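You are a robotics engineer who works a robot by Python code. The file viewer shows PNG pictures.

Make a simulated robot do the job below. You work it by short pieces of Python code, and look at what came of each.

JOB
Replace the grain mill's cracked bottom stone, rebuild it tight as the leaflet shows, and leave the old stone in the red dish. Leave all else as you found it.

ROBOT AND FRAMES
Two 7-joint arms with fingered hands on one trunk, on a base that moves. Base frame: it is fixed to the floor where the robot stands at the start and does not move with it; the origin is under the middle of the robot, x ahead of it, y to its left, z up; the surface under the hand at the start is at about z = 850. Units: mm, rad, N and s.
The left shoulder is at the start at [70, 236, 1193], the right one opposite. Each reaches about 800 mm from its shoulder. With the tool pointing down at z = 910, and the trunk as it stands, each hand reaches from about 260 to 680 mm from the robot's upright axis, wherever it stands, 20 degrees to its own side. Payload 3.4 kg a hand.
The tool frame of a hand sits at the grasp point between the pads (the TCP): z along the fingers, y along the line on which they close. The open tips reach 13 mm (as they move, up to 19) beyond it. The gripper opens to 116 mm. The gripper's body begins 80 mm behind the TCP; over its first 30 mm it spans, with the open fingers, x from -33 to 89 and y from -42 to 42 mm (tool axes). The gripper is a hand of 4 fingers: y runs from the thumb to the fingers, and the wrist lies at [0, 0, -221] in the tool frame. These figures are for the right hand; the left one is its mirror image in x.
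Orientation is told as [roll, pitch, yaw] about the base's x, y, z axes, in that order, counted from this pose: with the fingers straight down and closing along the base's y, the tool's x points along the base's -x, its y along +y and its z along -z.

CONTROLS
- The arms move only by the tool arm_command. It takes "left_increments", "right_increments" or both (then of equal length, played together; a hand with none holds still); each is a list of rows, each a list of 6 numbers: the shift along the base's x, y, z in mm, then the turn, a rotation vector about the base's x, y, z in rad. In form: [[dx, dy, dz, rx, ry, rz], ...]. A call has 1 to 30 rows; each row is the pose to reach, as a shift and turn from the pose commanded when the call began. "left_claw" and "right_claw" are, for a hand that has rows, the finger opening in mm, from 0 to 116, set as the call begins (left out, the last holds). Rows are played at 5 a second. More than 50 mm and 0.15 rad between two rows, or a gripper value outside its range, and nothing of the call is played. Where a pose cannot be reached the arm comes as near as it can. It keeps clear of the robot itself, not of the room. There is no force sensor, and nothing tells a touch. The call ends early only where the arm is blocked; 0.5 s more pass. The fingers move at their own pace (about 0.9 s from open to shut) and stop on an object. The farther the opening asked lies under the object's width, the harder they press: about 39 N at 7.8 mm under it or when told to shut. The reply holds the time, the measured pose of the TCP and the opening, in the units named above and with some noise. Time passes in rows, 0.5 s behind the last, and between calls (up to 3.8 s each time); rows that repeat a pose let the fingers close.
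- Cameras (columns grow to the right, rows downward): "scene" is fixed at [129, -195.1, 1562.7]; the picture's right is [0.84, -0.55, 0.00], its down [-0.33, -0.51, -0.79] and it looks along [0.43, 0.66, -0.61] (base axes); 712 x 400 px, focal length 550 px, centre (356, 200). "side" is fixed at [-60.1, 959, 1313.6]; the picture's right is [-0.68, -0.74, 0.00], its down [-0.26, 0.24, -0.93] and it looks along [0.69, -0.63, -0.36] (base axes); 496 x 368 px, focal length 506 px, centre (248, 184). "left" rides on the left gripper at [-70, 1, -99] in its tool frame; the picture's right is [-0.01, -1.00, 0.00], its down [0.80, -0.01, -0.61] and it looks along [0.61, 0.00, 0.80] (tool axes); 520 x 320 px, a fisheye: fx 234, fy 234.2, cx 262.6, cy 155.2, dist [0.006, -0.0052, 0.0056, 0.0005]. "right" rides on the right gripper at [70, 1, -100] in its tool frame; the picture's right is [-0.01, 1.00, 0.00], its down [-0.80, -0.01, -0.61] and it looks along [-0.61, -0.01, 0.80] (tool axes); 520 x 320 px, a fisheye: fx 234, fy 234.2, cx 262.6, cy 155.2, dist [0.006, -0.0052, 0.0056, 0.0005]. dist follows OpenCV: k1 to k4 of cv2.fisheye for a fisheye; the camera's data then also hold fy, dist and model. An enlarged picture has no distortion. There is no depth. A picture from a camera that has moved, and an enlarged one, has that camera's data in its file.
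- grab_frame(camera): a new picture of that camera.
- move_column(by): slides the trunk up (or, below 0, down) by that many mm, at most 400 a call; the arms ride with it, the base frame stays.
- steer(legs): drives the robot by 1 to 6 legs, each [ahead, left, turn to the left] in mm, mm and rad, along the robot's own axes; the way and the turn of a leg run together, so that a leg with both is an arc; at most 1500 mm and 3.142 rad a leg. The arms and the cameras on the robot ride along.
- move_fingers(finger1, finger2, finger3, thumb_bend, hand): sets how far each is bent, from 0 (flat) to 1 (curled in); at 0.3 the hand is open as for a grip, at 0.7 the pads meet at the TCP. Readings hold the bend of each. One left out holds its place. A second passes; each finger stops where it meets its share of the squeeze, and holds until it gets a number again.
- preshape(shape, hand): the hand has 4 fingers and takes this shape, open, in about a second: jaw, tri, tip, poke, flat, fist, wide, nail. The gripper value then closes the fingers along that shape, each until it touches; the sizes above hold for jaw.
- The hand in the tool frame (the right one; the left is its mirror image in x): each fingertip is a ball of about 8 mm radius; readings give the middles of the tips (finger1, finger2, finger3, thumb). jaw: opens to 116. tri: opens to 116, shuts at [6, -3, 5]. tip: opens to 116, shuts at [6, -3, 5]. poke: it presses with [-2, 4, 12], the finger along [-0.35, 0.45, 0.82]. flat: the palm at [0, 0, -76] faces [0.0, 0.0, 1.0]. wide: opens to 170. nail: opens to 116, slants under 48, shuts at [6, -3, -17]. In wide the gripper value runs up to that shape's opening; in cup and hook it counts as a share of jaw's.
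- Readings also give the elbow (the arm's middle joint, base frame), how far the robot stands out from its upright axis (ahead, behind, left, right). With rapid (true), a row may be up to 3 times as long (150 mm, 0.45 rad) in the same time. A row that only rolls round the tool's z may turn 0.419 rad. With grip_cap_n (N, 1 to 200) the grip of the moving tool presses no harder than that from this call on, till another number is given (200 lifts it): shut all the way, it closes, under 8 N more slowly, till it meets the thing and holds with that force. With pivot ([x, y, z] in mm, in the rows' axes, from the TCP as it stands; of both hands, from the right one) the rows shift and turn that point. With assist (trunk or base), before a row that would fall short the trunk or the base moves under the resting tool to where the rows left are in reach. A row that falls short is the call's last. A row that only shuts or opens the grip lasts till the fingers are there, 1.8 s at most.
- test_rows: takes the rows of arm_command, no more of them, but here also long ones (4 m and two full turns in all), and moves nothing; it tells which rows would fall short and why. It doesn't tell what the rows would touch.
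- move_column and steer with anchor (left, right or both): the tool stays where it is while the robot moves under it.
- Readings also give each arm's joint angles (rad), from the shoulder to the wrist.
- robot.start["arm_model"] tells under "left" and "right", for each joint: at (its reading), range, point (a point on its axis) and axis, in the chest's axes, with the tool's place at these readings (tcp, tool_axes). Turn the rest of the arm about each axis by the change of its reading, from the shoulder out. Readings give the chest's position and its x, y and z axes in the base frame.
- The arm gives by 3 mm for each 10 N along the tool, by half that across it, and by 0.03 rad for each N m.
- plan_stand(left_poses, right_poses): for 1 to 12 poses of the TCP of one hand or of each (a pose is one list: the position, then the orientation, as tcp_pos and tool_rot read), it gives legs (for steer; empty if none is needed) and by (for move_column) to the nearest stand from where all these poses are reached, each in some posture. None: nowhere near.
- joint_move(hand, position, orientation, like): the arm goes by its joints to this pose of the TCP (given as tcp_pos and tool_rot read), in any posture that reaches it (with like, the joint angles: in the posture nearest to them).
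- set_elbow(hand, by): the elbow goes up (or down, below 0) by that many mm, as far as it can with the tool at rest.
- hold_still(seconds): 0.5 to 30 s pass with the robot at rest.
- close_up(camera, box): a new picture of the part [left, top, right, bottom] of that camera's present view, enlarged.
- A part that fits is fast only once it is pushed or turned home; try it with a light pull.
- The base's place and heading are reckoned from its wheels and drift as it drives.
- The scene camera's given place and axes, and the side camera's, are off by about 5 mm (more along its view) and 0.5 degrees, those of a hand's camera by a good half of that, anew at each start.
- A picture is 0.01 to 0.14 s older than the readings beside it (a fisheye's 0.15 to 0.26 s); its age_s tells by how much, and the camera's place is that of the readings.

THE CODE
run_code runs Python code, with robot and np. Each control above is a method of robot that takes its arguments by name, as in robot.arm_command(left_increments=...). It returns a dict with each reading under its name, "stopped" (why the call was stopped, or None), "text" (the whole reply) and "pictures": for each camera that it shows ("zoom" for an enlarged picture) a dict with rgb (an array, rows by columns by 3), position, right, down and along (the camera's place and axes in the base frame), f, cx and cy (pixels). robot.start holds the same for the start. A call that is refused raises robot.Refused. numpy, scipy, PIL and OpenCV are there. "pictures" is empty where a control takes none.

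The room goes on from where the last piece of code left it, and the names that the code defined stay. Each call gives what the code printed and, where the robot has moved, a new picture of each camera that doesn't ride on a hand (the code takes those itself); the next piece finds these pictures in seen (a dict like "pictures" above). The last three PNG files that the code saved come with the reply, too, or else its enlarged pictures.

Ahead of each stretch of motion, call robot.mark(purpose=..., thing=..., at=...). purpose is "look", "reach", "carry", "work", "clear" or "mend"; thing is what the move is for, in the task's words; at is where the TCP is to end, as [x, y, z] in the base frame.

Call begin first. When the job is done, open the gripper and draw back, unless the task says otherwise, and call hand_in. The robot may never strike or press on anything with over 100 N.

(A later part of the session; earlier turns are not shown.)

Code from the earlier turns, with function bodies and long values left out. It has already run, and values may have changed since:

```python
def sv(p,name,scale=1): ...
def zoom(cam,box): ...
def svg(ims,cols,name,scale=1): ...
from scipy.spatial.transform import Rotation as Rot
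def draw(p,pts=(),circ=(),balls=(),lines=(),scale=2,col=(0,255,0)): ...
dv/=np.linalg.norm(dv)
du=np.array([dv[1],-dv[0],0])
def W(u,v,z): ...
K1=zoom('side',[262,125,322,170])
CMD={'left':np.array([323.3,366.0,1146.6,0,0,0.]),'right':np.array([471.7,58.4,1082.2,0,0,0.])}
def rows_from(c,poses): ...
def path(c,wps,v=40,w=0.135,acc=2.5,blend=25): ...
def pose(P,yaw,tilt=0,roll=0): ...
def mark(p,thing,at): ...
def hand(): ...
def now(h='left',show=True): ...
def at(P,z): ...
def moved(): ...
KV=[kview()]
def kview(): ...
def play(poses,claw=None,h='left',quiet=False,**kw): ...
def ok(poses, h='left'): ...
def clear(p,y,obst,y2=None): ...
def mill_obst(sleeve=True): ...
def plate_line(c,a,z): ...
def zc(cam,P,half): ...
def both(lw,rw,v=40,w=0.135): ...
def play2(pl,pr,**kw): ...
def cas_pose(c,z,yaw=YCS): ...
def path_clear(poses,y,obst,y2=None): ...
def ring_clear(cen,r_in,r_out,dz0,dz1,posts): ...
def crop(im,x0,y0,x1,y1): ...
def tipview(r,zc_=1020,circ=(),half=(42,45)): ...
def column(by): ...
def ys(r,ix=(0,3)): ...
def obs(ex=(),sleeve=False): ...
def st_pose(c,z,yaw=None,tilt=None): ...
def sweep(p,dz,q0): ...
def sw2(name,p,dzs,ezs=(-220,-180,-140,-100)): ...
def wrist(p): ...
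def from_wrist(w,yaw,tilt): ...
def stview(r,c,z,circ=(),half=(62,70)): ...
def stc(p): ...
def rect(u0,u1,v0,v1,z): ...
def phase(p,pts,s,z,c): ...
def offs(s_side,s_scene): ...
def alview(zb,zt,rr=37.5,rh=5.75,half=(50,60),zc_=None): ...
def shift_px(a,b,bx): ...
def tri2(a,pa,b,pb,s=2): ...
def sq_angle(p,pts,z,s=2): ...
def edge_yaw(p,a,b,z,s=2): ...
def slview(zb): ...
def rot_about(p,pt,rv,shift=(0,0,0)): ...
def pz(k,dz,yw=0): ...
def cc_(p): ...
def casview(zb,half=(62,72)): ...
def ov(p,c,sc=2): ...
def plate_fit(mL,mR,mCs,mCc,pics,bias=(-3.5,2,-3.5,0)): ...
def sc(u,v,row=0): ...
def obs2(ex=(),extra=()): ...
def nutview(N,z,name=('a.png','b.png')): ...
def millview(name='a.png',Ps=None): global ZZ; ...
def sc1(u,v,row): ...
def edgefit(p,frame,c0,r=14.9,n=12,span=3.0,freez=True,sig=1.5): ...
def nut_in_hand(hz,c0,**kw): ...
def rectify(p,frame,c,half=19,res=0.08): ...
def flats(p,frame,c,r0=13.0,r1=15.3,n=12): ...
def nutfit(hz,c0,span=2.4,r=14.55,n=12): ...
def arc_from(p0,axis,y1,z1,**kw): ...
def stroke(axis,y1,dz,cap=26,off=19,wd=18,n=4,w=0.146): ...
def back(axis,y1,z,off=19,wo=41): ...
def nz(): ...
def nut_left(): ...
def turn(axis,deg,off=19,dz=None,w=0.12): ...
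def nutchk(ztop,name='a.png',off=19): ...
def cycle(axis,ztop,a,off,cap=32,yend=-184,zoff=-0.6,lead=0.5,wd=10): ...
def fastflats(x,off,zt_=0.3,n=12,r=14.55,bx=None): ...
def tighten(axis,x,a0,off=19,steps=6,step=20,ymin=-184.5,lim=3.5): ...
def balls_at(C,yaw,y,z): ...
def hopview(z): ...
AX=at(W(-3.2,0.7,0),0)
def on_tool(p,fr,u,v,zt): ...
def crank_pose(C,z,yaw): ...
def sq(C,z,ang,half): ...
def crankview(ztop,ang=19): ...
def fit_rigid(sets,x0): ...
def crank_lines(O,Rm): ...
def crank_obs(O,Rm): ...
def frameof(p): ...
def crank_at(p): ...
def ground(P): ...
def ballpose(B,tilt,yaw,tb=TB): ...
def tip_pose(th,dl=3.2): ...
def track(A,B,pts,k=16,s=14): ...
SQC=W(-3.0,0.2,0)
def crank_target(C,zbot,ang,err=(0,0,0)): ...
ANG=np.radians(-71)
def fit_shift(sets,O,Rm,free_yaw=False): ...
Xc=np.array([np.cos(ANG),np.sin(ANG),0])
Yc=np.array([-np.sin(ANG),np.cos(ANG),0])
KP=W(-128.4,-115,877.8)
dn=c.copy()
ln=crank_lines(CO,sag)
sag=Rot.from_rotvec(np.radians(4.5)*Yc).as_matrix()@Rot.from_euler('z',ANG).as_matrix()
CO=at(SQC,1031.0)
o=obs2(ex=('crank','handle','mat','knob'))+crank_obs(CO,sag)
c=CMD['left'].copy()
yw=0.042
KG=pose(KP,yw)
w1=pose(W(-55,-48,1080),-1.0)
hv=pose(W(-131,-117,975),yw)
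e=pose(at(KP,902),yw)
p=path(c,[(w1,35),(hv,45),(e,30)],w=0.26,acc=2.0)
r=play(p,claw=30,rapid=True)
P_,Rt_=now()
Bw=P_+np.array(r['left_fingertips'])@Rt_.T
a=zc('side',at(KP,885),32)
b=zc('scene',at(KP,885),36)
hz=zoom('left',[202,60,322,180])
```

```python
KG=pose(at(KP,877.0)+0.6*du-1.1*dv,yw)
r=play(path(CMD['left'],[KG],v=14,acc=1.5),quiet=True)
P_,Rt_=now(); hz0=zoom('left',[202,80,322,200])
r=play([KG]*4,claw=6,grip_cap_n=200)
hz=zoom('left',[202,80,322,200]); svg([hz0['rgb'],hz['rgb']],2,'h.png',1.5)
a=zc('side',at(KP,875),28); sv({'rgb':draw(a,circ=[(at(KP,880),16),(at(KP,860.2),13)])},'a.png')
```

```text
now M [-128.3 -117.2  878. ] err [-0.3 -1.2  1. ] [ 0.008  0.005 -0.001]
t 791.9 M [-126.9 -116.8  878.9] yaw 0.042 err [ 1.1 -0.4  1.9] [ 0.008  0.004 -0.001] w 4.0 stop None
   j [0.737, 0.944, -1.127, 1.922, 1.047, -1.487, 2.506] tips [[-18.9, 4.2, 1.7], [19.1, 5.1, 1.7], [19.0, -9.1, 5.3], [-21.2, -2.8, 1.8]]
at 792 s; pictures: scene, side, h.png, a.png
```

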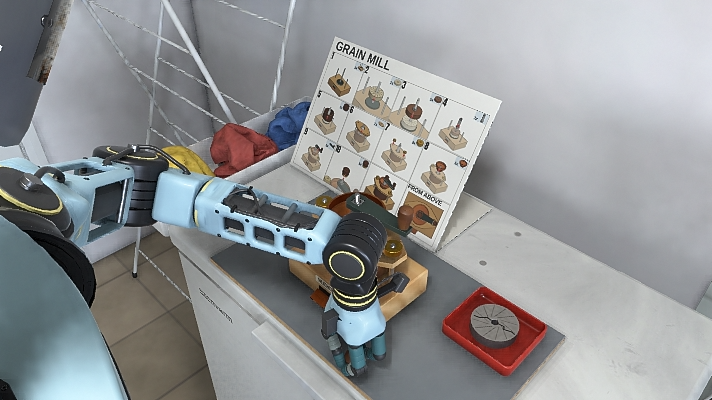

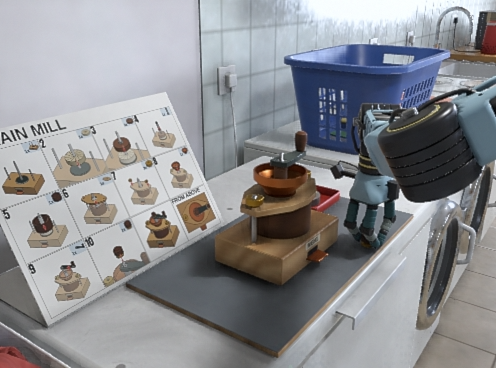

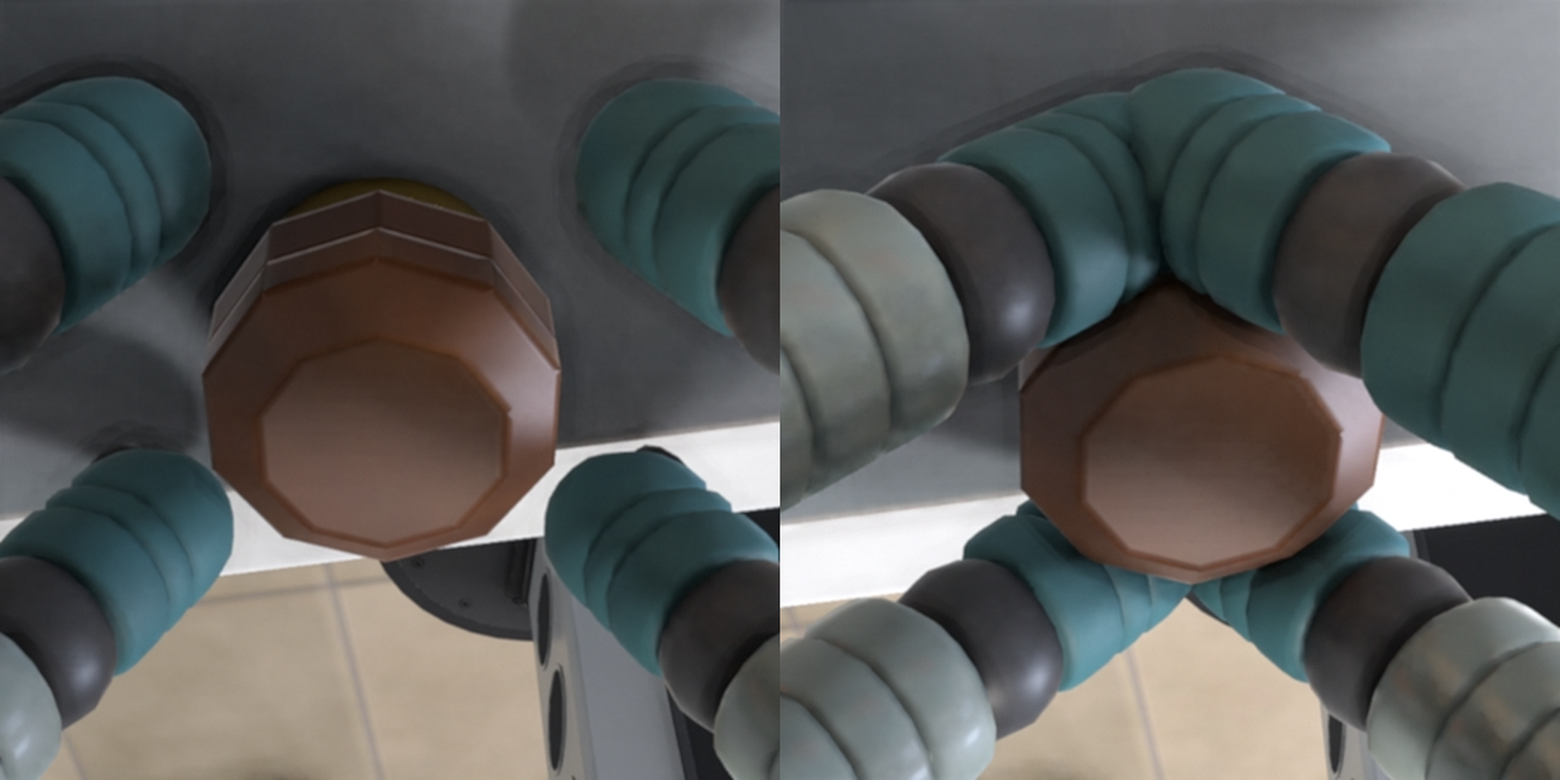

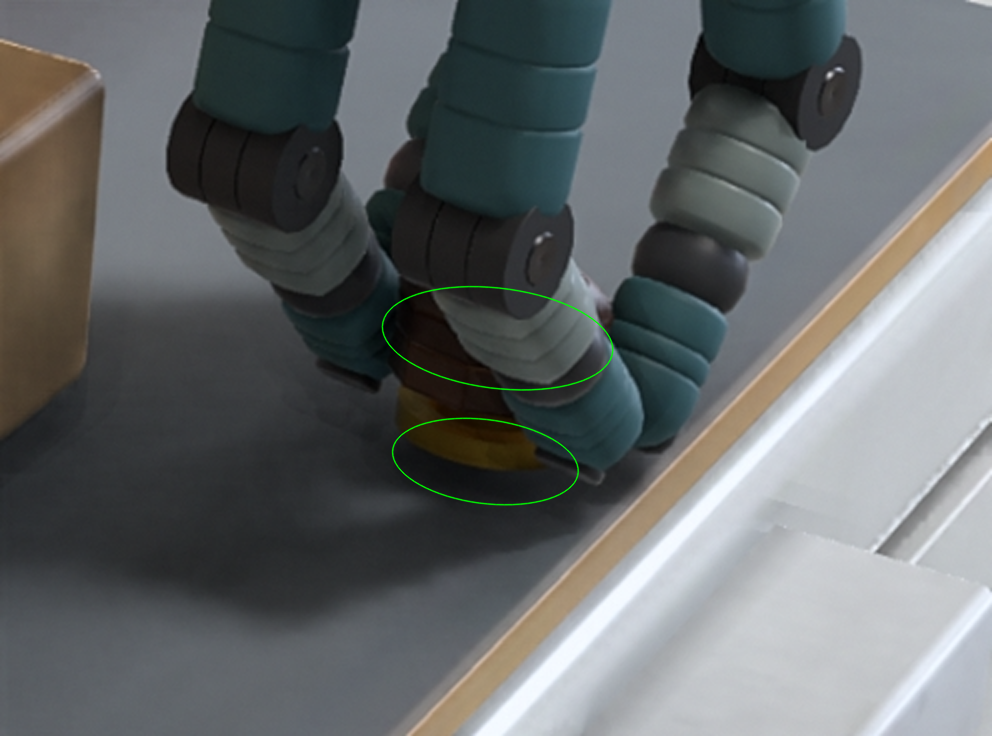

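```python
mark('mend','knob',KG)
e=KG.copy(); e[2]-=2.0
r=play([e],quiet=True)
r=play([e,e],claw=22)
P_,Rt_=now(); hz=zoom('left',[202,80,322,200]); svg([hz0['rgb'],hz['rgb']],2,'h.png',1.5)
a=zc('side',at(KP,875),28); sv({'rgb':draw(a,circ=[(at(KP,880),16),(at(KP,860.2),13)])},'a.png')
```

```text
t 794.4 M [-126.7 -117.2  876.2] yaw 0.042 err [ 1.3 -0.8  1.2] [ 0.008  0.004 -0.001] w 18.3 stop None
   j [0.733, 0.941, -1.129, 1.915, 1.044, -1.484, 2.503] tips [[-19.3, 11.7, 3.1], [18.7, 11.3, 2.8], [19.2, -12.8, 3.4], [-19.1, -15.3, 2.5]]
now M [-127.8 -117.6  876.3] err [ 0.4 -1.4  1.3] [ 0.008  0.005 -0.002]
at 794 s; pictures: scene, side, h.png, a.png
```

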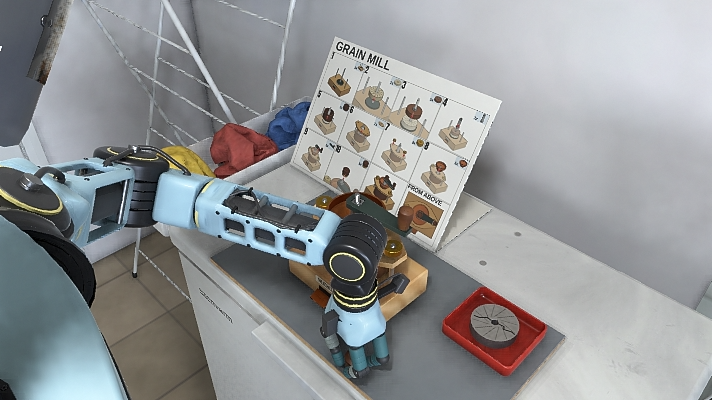

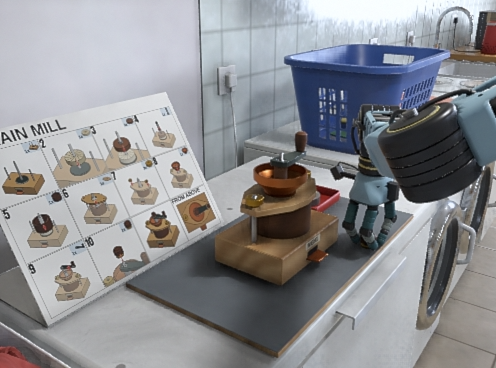

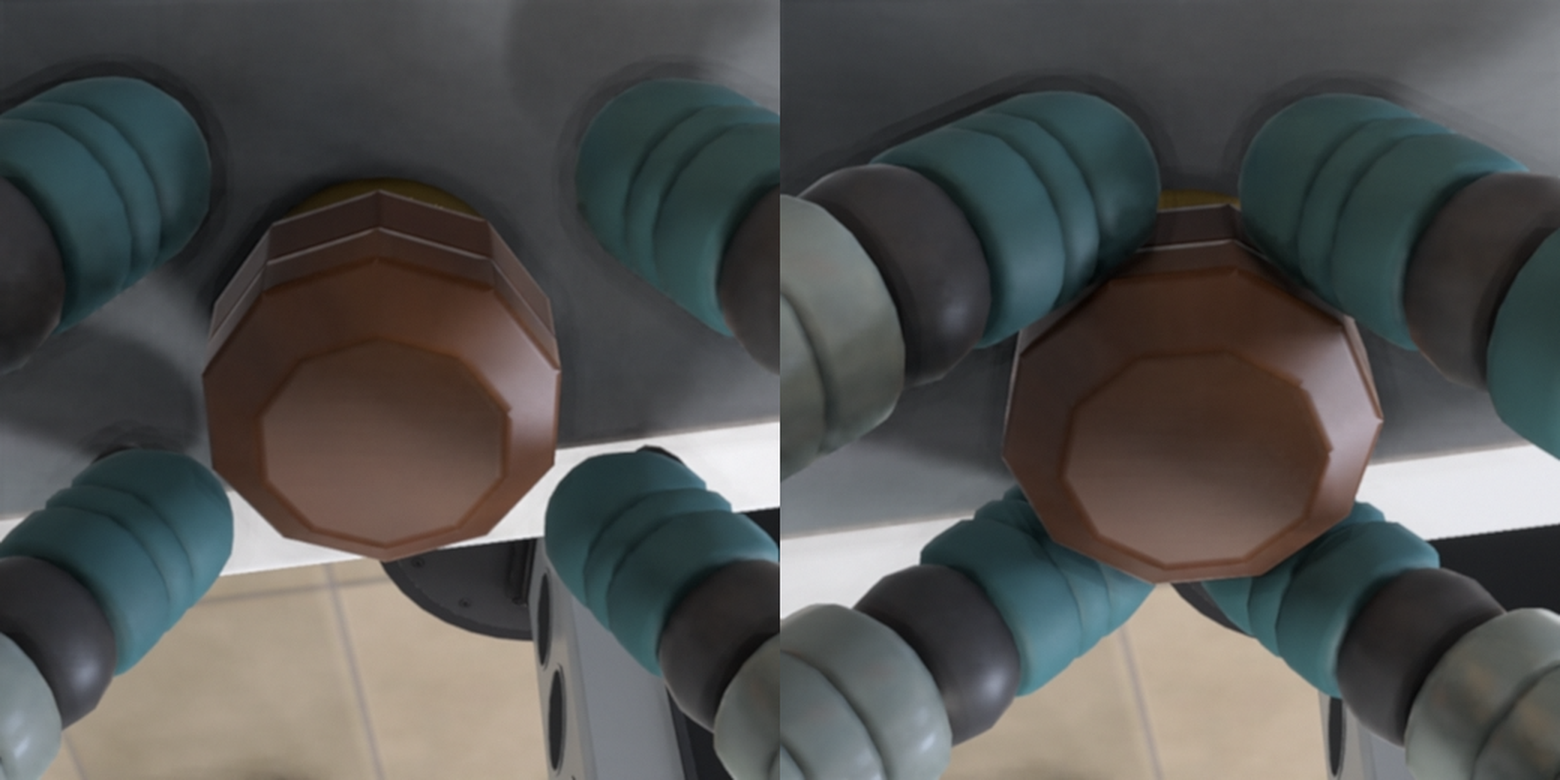

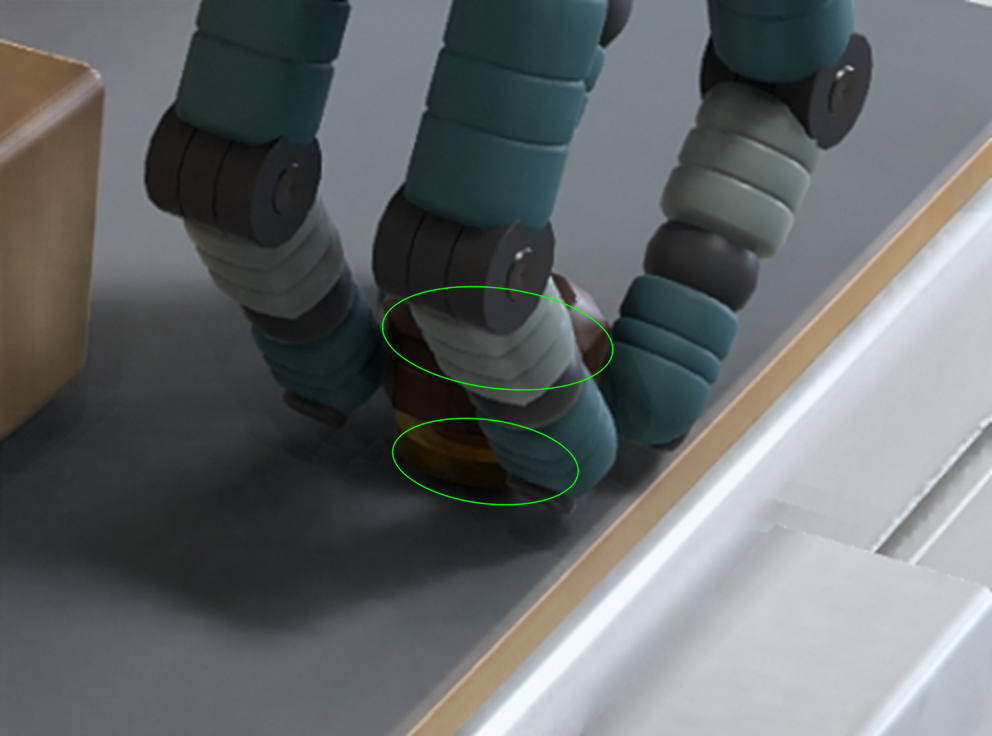

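```python
r=play([e,e],claw=26)
P_,Rt_=now(); hz=zoom('left',[202,80,322,200]); svg([hz0['rgb'],hz['rgb']],2,'h.png',1.5)
a=zc('side',at(KP,875),28); sv({'rgb':draw(a,circ=[(at(KP,880),16),(at(KP,860.2),13)])},'a.png')
```

```text
t 795.4 M [-126.7 -117.1  876.4] yaw 0.042 err [ 1.3 -0.7  1.4] [ 0.008  0.004 -0.001] w 26.3 stop None
   j [0.733, 0.941, -1.129, 1.915, 1.044, -1.484, 2.503] tips [[-18.8, 20.5, 5.1], [18.3, 20.8, 5.3], [19.2, -20.9, 5.4], [-18.4, -21.8, 5.5]]
now M [-127.7 -117.6  876.5] err [ 0.4 -1.4  1.5] [ 0.008  0.005 -0.002]
at 795 s; pictures: scene, side, h.png, a.png
```

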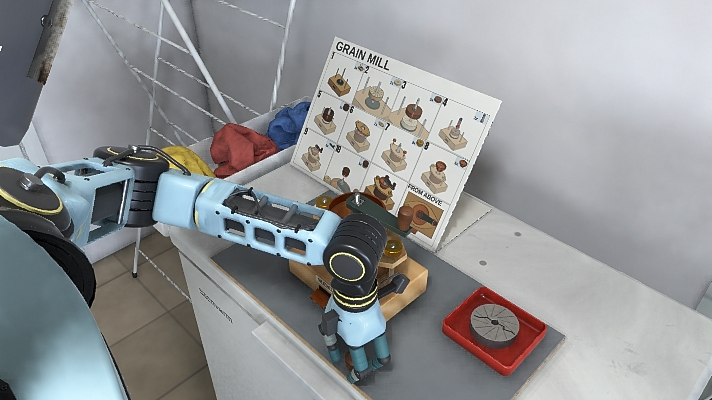

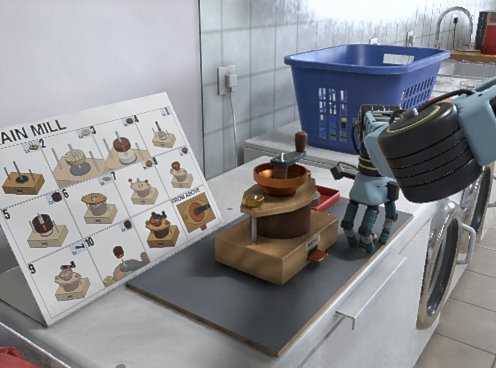

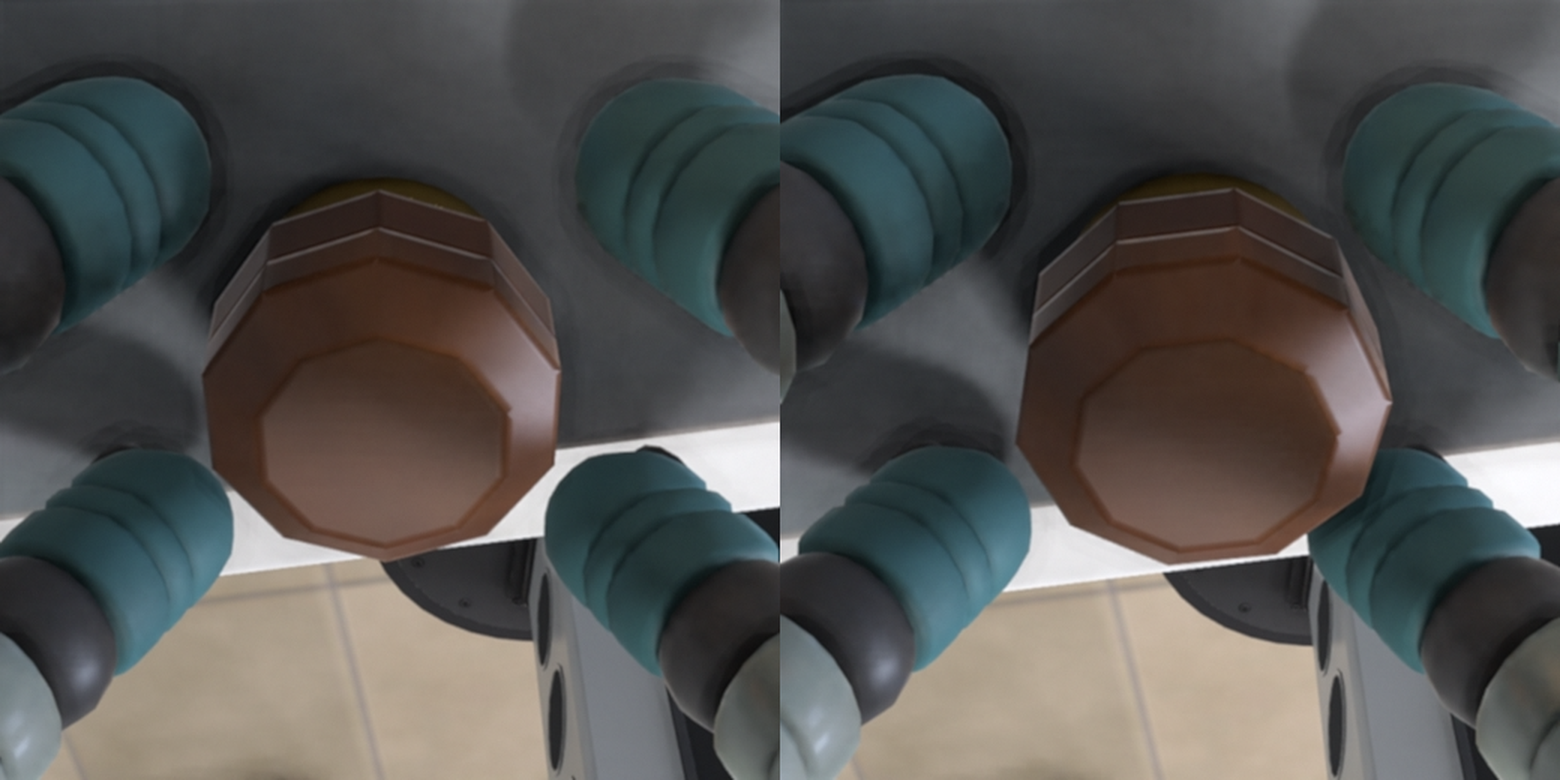

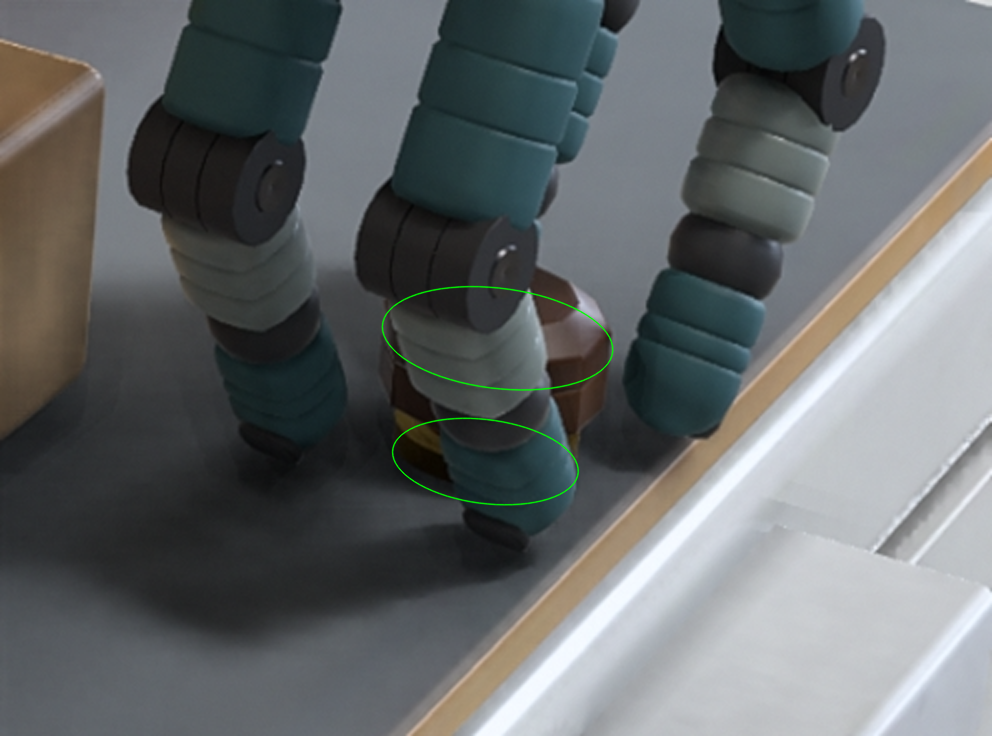

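```python
KG2=CMD['left'].copy(); KG2[1]-=2.6; KG2[2]=877.2; KG2[5]=0.165
mark('reach','knob',KG2)
r=play(path(CMD['left'],[KG2],v=4,w=0.1,acc=1.0),quiet=True)
P_,Rt_=now(); hz0=zoom('left',[202,80,322,200])
r=play([KG2]*4,claw=5,grip_cap_n=12)
hz=zoom('left',[202,80,322,200]); svg([hz0['rgb'],hz['rgb']],2,'h.png',1.5)
a=zc('side',at(KP,875),28); sv({'rgb':draw(a,circ=[(at(KP,880),16),(at(KP,860.2),13)])},'a.png')
```

```text
now M [-127.3 -119.4  878.2] err [ 1.2 -0.5  1. ] [ 0.007  0.008 -0.006]
t 799.1 M [-127.3 -119.5  877.4] yaw 0.165 err [ 1.3 -0.6  0.2] [ 0.007  0.008 -0.005] w 5.6 stop None
   j [0.723, 0.932, -1.112, 1.916, 1.04, -1.497, 2.621] tips [[-18.9, 7.2, 2.9], [18.8, 7.2, 2.7], [18.6, -8.3, 2.3], [-20.2, -6.5, 2.3]]
at 799 s; pictures: scene, side, h.png, a.png
```

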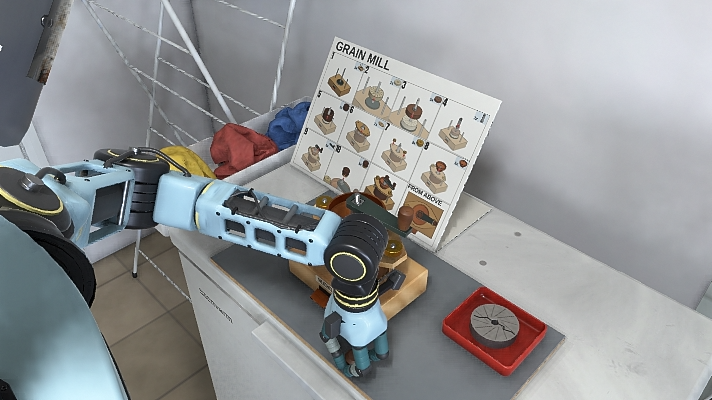

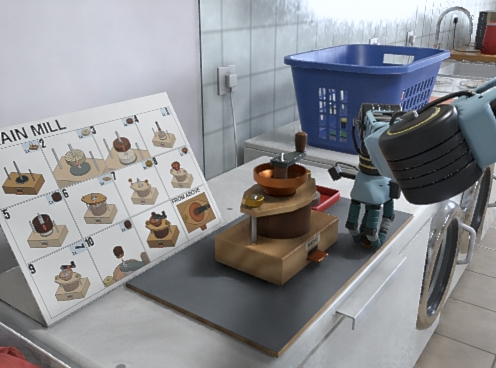

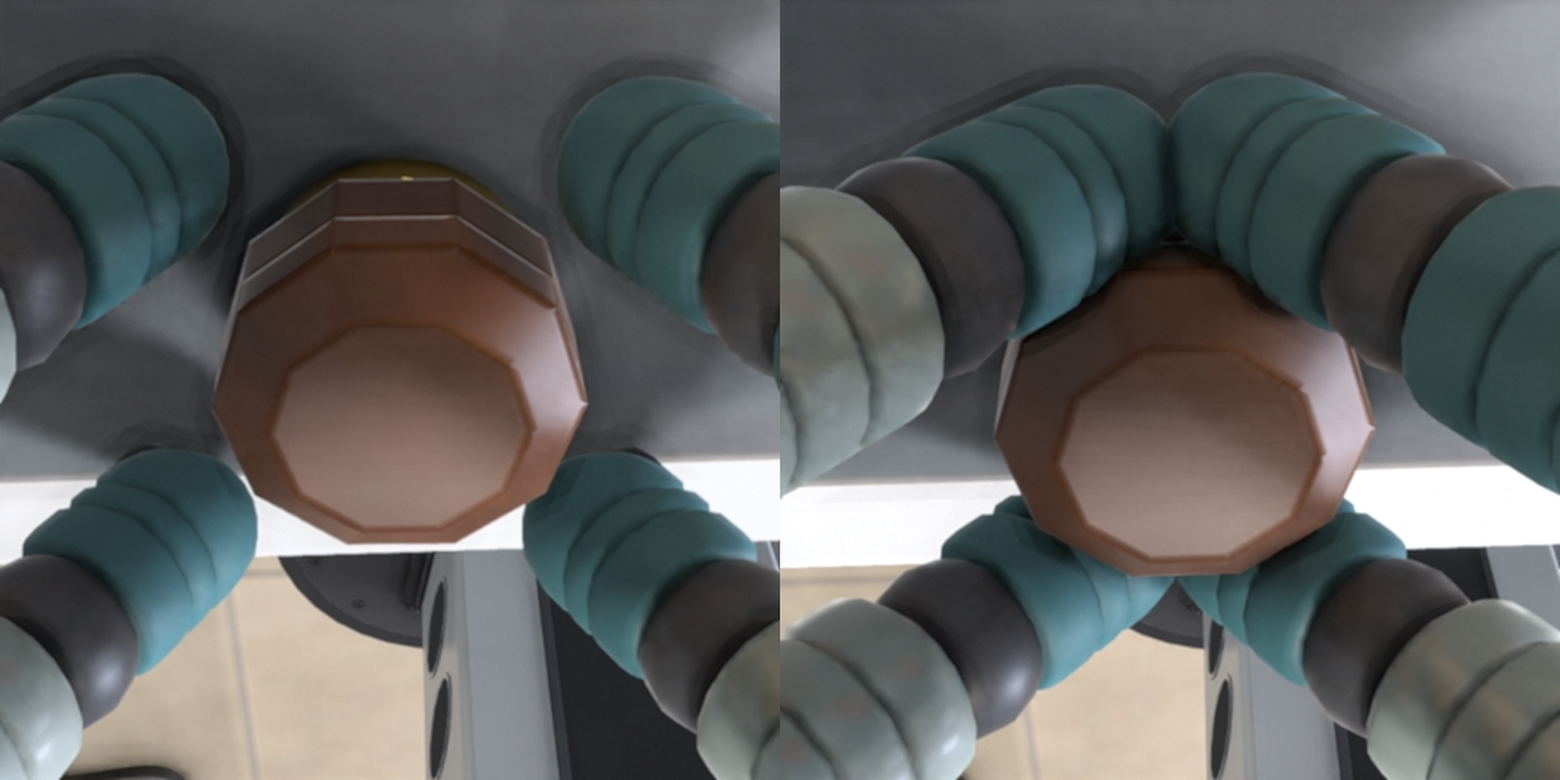

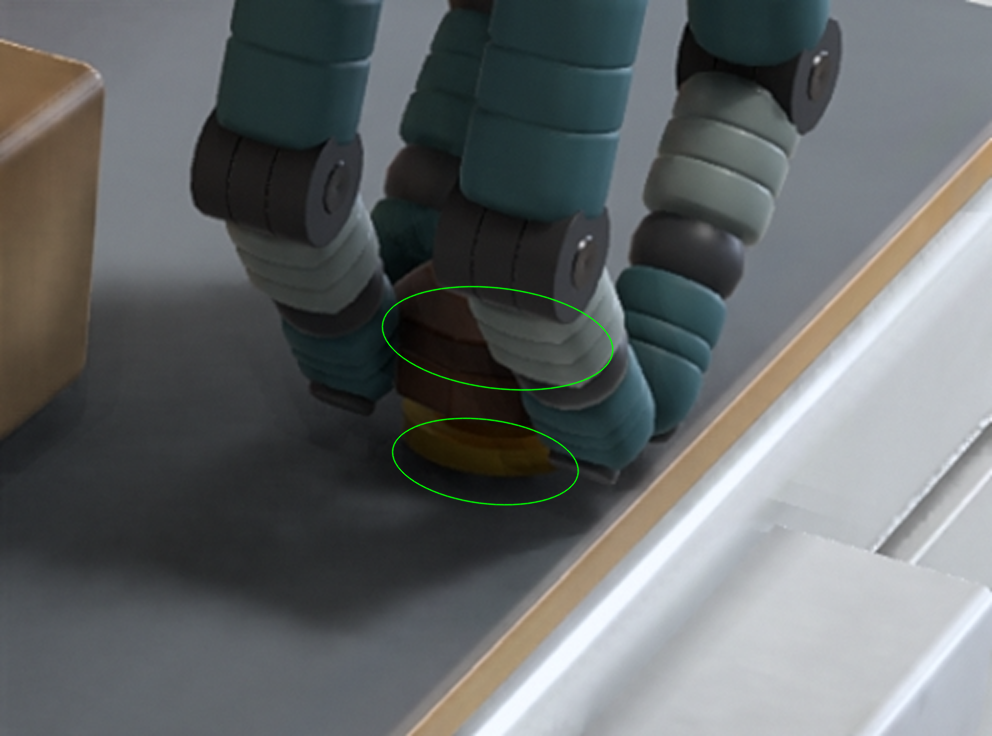

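```python
KH0=zoom('left',[202,80,322,200])
c=CMD['left'].copy(); YB=0.72; YA=-4.85
w1=pose(W(-130,-118,935),0.12); w2=pose(W(-95,-75,1060),0.35); w3=pose(at(AX,1092)-20*du-12*dv,YB); top=pose(at(AX,1086),YB); e=pose(at(AX,1077),YB)
p=path(c,[(w1,24),(w2,42),(w3,36),(top,14),(e,7)],w=0.135,acc=2.0)
print(len(p),path_clear(p,8,o)[:4])
print(min((f(np.array([q[:3]+[0,0,-17]+[16*np.cos(t),16*np.sin(t),0] for q in p for t in np.arange(0,6.28,0.5)]+[q[:3]+[0,0,-17] for q in p])).min().round(1),n) for n,f,s in o))
assert path_clear(p,8,o)[0][0]>4 and ok(p)
mark('carry','knob',at(AX,1058))
r=play(p)
P_,Rt_=now(); KH1=zoom('left',[202,80,322,200]); svg([KH0['rgb'],KH1['rgb']],2,'h.png',1.5)
a=zc('side',at(AX,1062),22); b=zc('scene',at(AX,1062),26)
for p_,n in ((a,'a.png'),(b,'b.png')): sv({'rgb':draw(p_,circ=[(at(AX,1061),13),(at(AX,1081),16),(at(AX,1086),10),(at(AX,1053.9),3)])},n)
```

```text
14 [(11.8, 'plate', 'cam'), (15.8, 'spindle', 'tip'), (23.1, 'arm', 'tip'), (23.2, 'base', 'prox')]
(np.float64(6.0), 'spindle')
t 802.4 M [  -2.7    0.8 1076.9] yaw 0.720 err [ 0.5  0.2 -0.1] [-0.002  0.008 -0.   ] w 0.9 stop None
   j [1.105, 0.997, -0.831, 1.534, 1.302, -1.897, 2.691] tips [[-19.1, 8.5, 5.5], [19.6, 10.4, 5.1], [19.2, -10.2, 5.6], [-18.9, -7.8, 4.1]]
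now M [  -3.8    1.5 1076.8] err [-0.7  0.7 -0.2] [ 0.001  0.011 -0.   ]
at 802 s; pictures: scene, side, h.png, a.png, b.png
```

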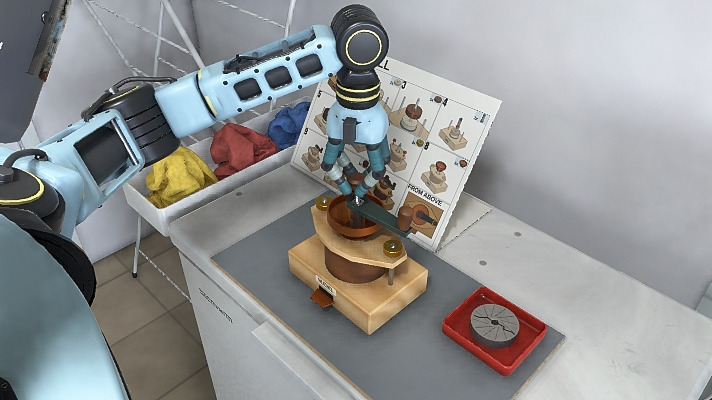

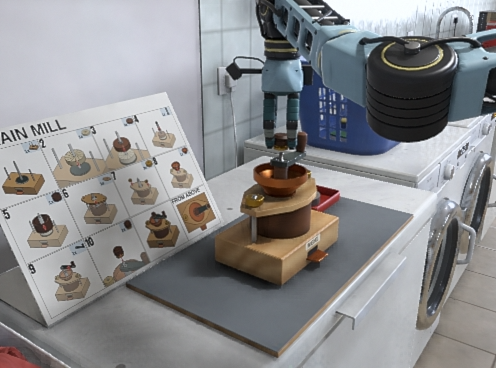

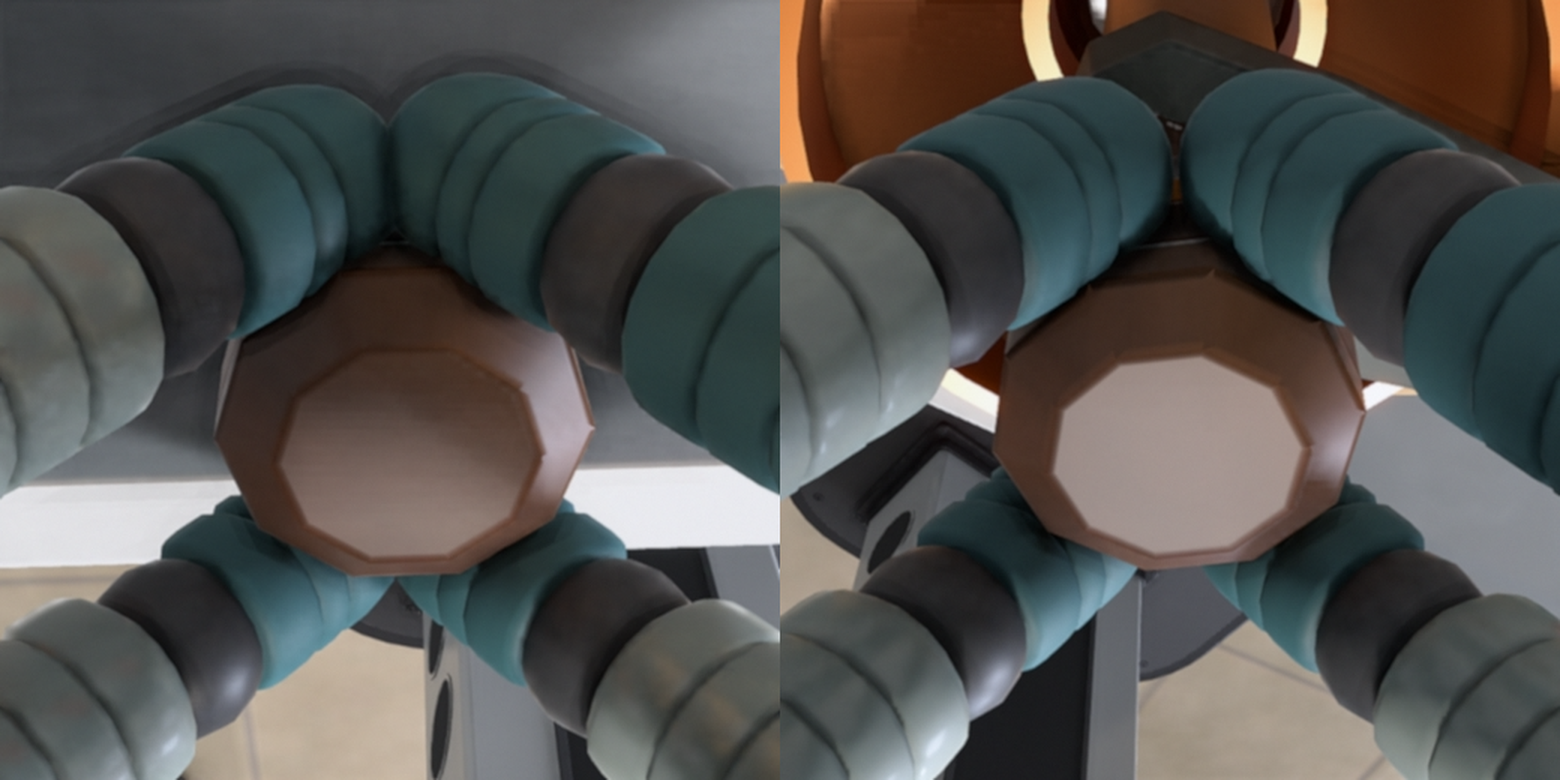

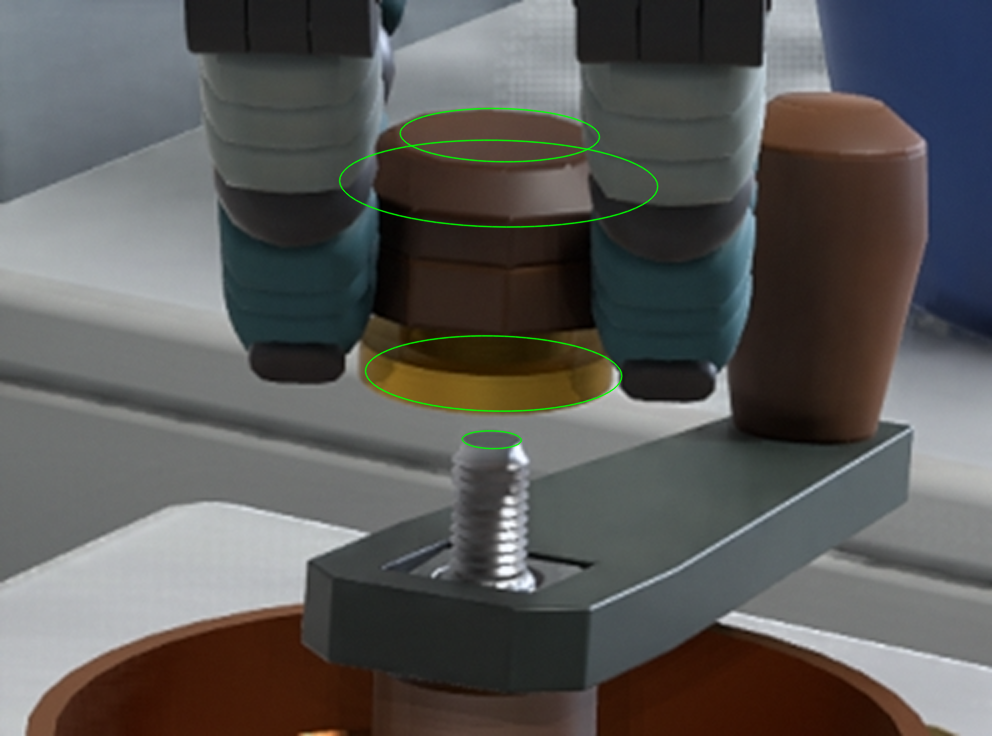

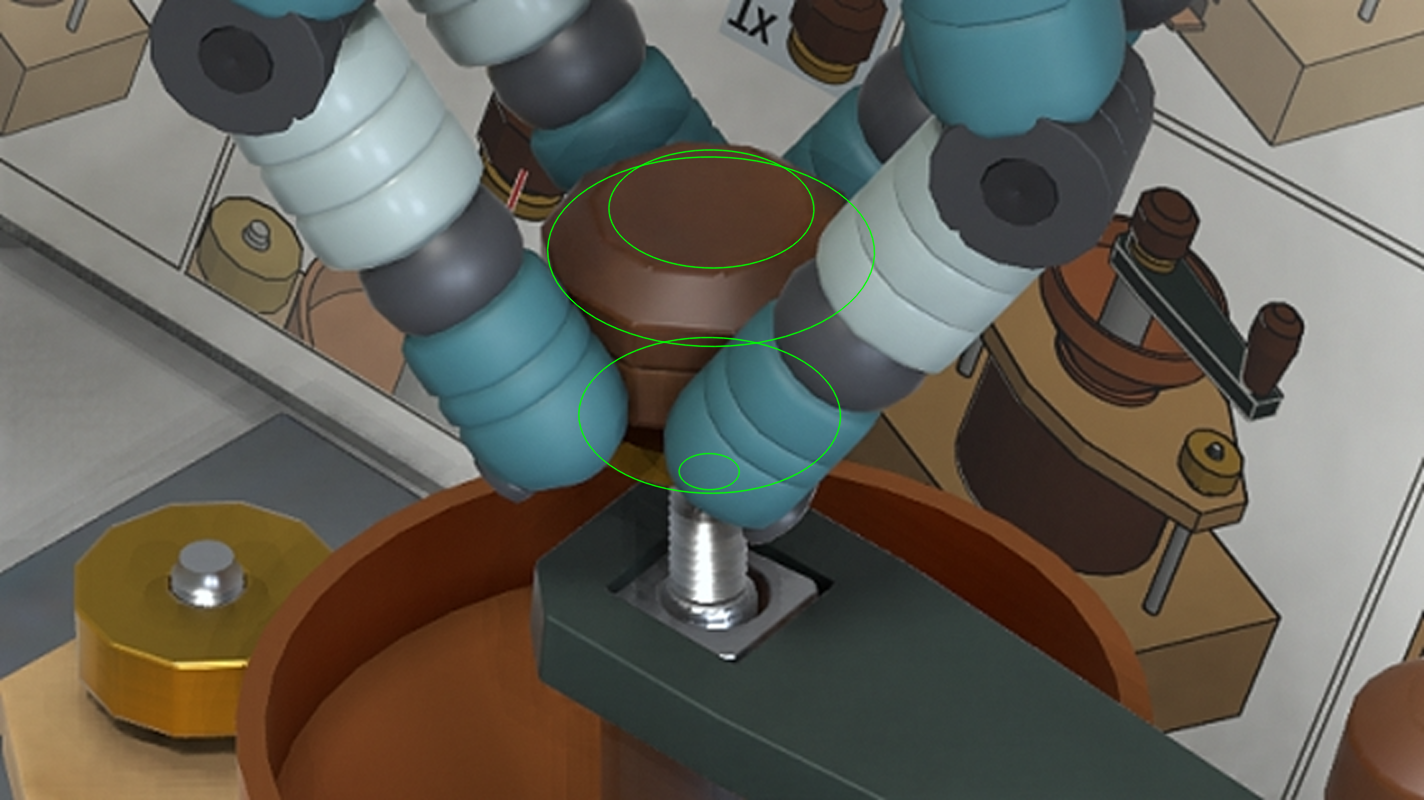

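```python
r=column(-11)
def knobview(zb,name='a.png'):
    a=zc('side',at(AX,zb+8),20); sv({'rgb':draw(a,circ=[(at(AX,zb),13),(at(AX,zb+25),10)])},name); return a
a=knobview(1050); KH2=zoom('left',[202,80,322,200]); svg([KH1['rgb'],KH2['rgb']],2,'h.png',1.5)
```

```text
t 803.2 M [  -3.2    0.1 1065.6] yaw 0.720 err [ 0.1 -0.6 -0.4] [-0.002  0.008 -0.   ] w 1.2 stop None
   j [1.141, 1.012, -0.876, 1.536, 1.328, -1.883, 2.698] tips [[-19.1, 8.5, 5.5], [19.6, 10.4, 5.1], [19.2, -10.2, 5.6], [-18.9, -7.8, 4.1]]
   chest [3.0, -0.8, 1253.7] travel [-762.0, 178.0]
at 804 s; pictures: scene, side, a.png, h.png
```

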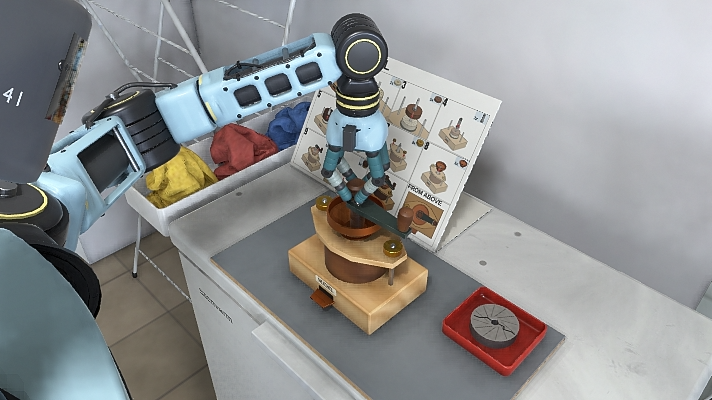

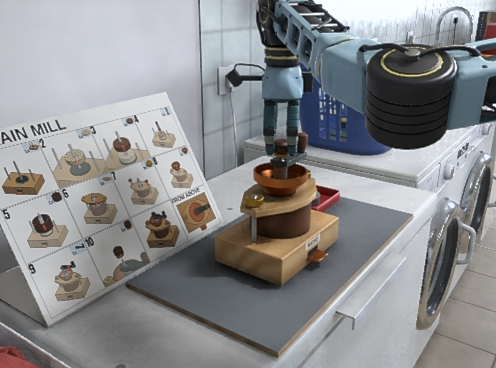

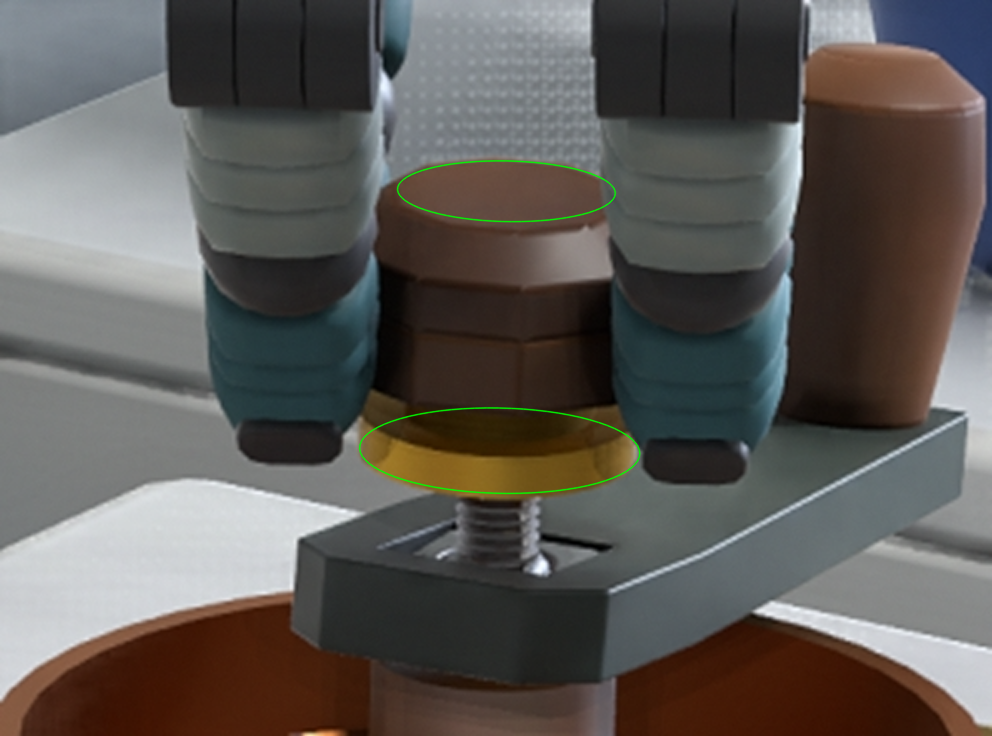

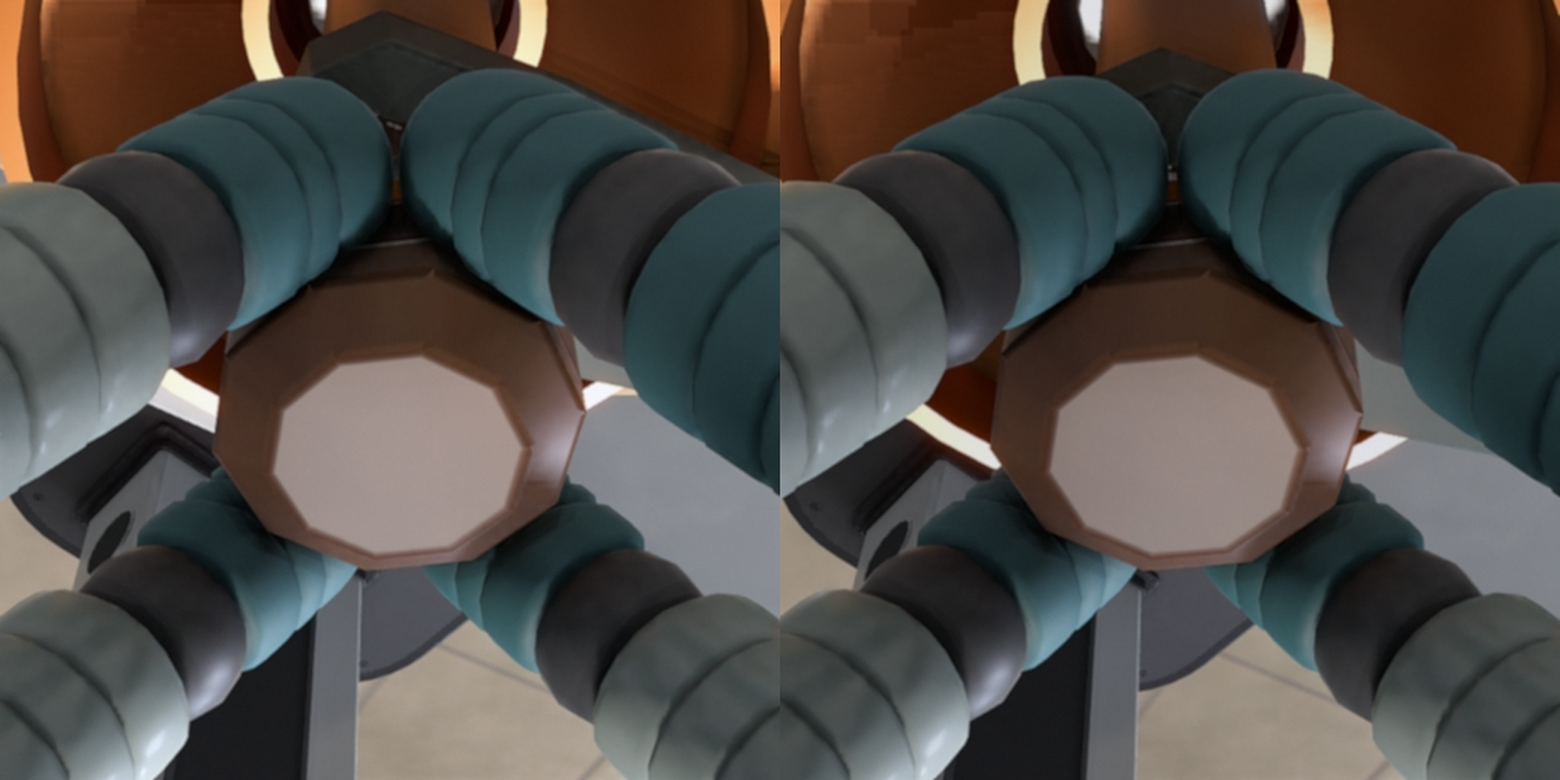

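```python
r=column(-7); now()
a=knobview(1043); KH3=zoom('left',[202,80,322,200]); svg([KH2['rgb'],KH3['rgb']],2,'h.png',1.5)
kv=kview(); svg([K1['rgb'] if K1['rgb'].shape==kv['rgb'].shape else kv['rgb']]+[k['rgb'] for k in KV]+[kv['rgb']],3,'b.png',1.2)
```

```text
t 808.8 M [  -2.7   -0.1 1060. ] yaw 0.720 err [ 0.6 -0.7  1. ] [-0.002  0.008 -0.   ] w 1.1 stop None
   j [1.121, 1.004, -0.85, 1.536, 1.314, -1.892, 2.695] tips [[-19.1, 8.5, 5.5], [19.6, 10.4, 5.1], [19.7, -11.3, 5.4], [-19.2, -8.8, 4.8]]
   chest [2.6, 0.5, 1249.0] travel [-755.0, 185.0]
now M [  -2.8   -0.7 1059. ] err [ 0.7 -1.3  0. ] [-0.     0.009 -0.001]
at 809 s; pictures: scene, side, a.png, h.png, b.png
```

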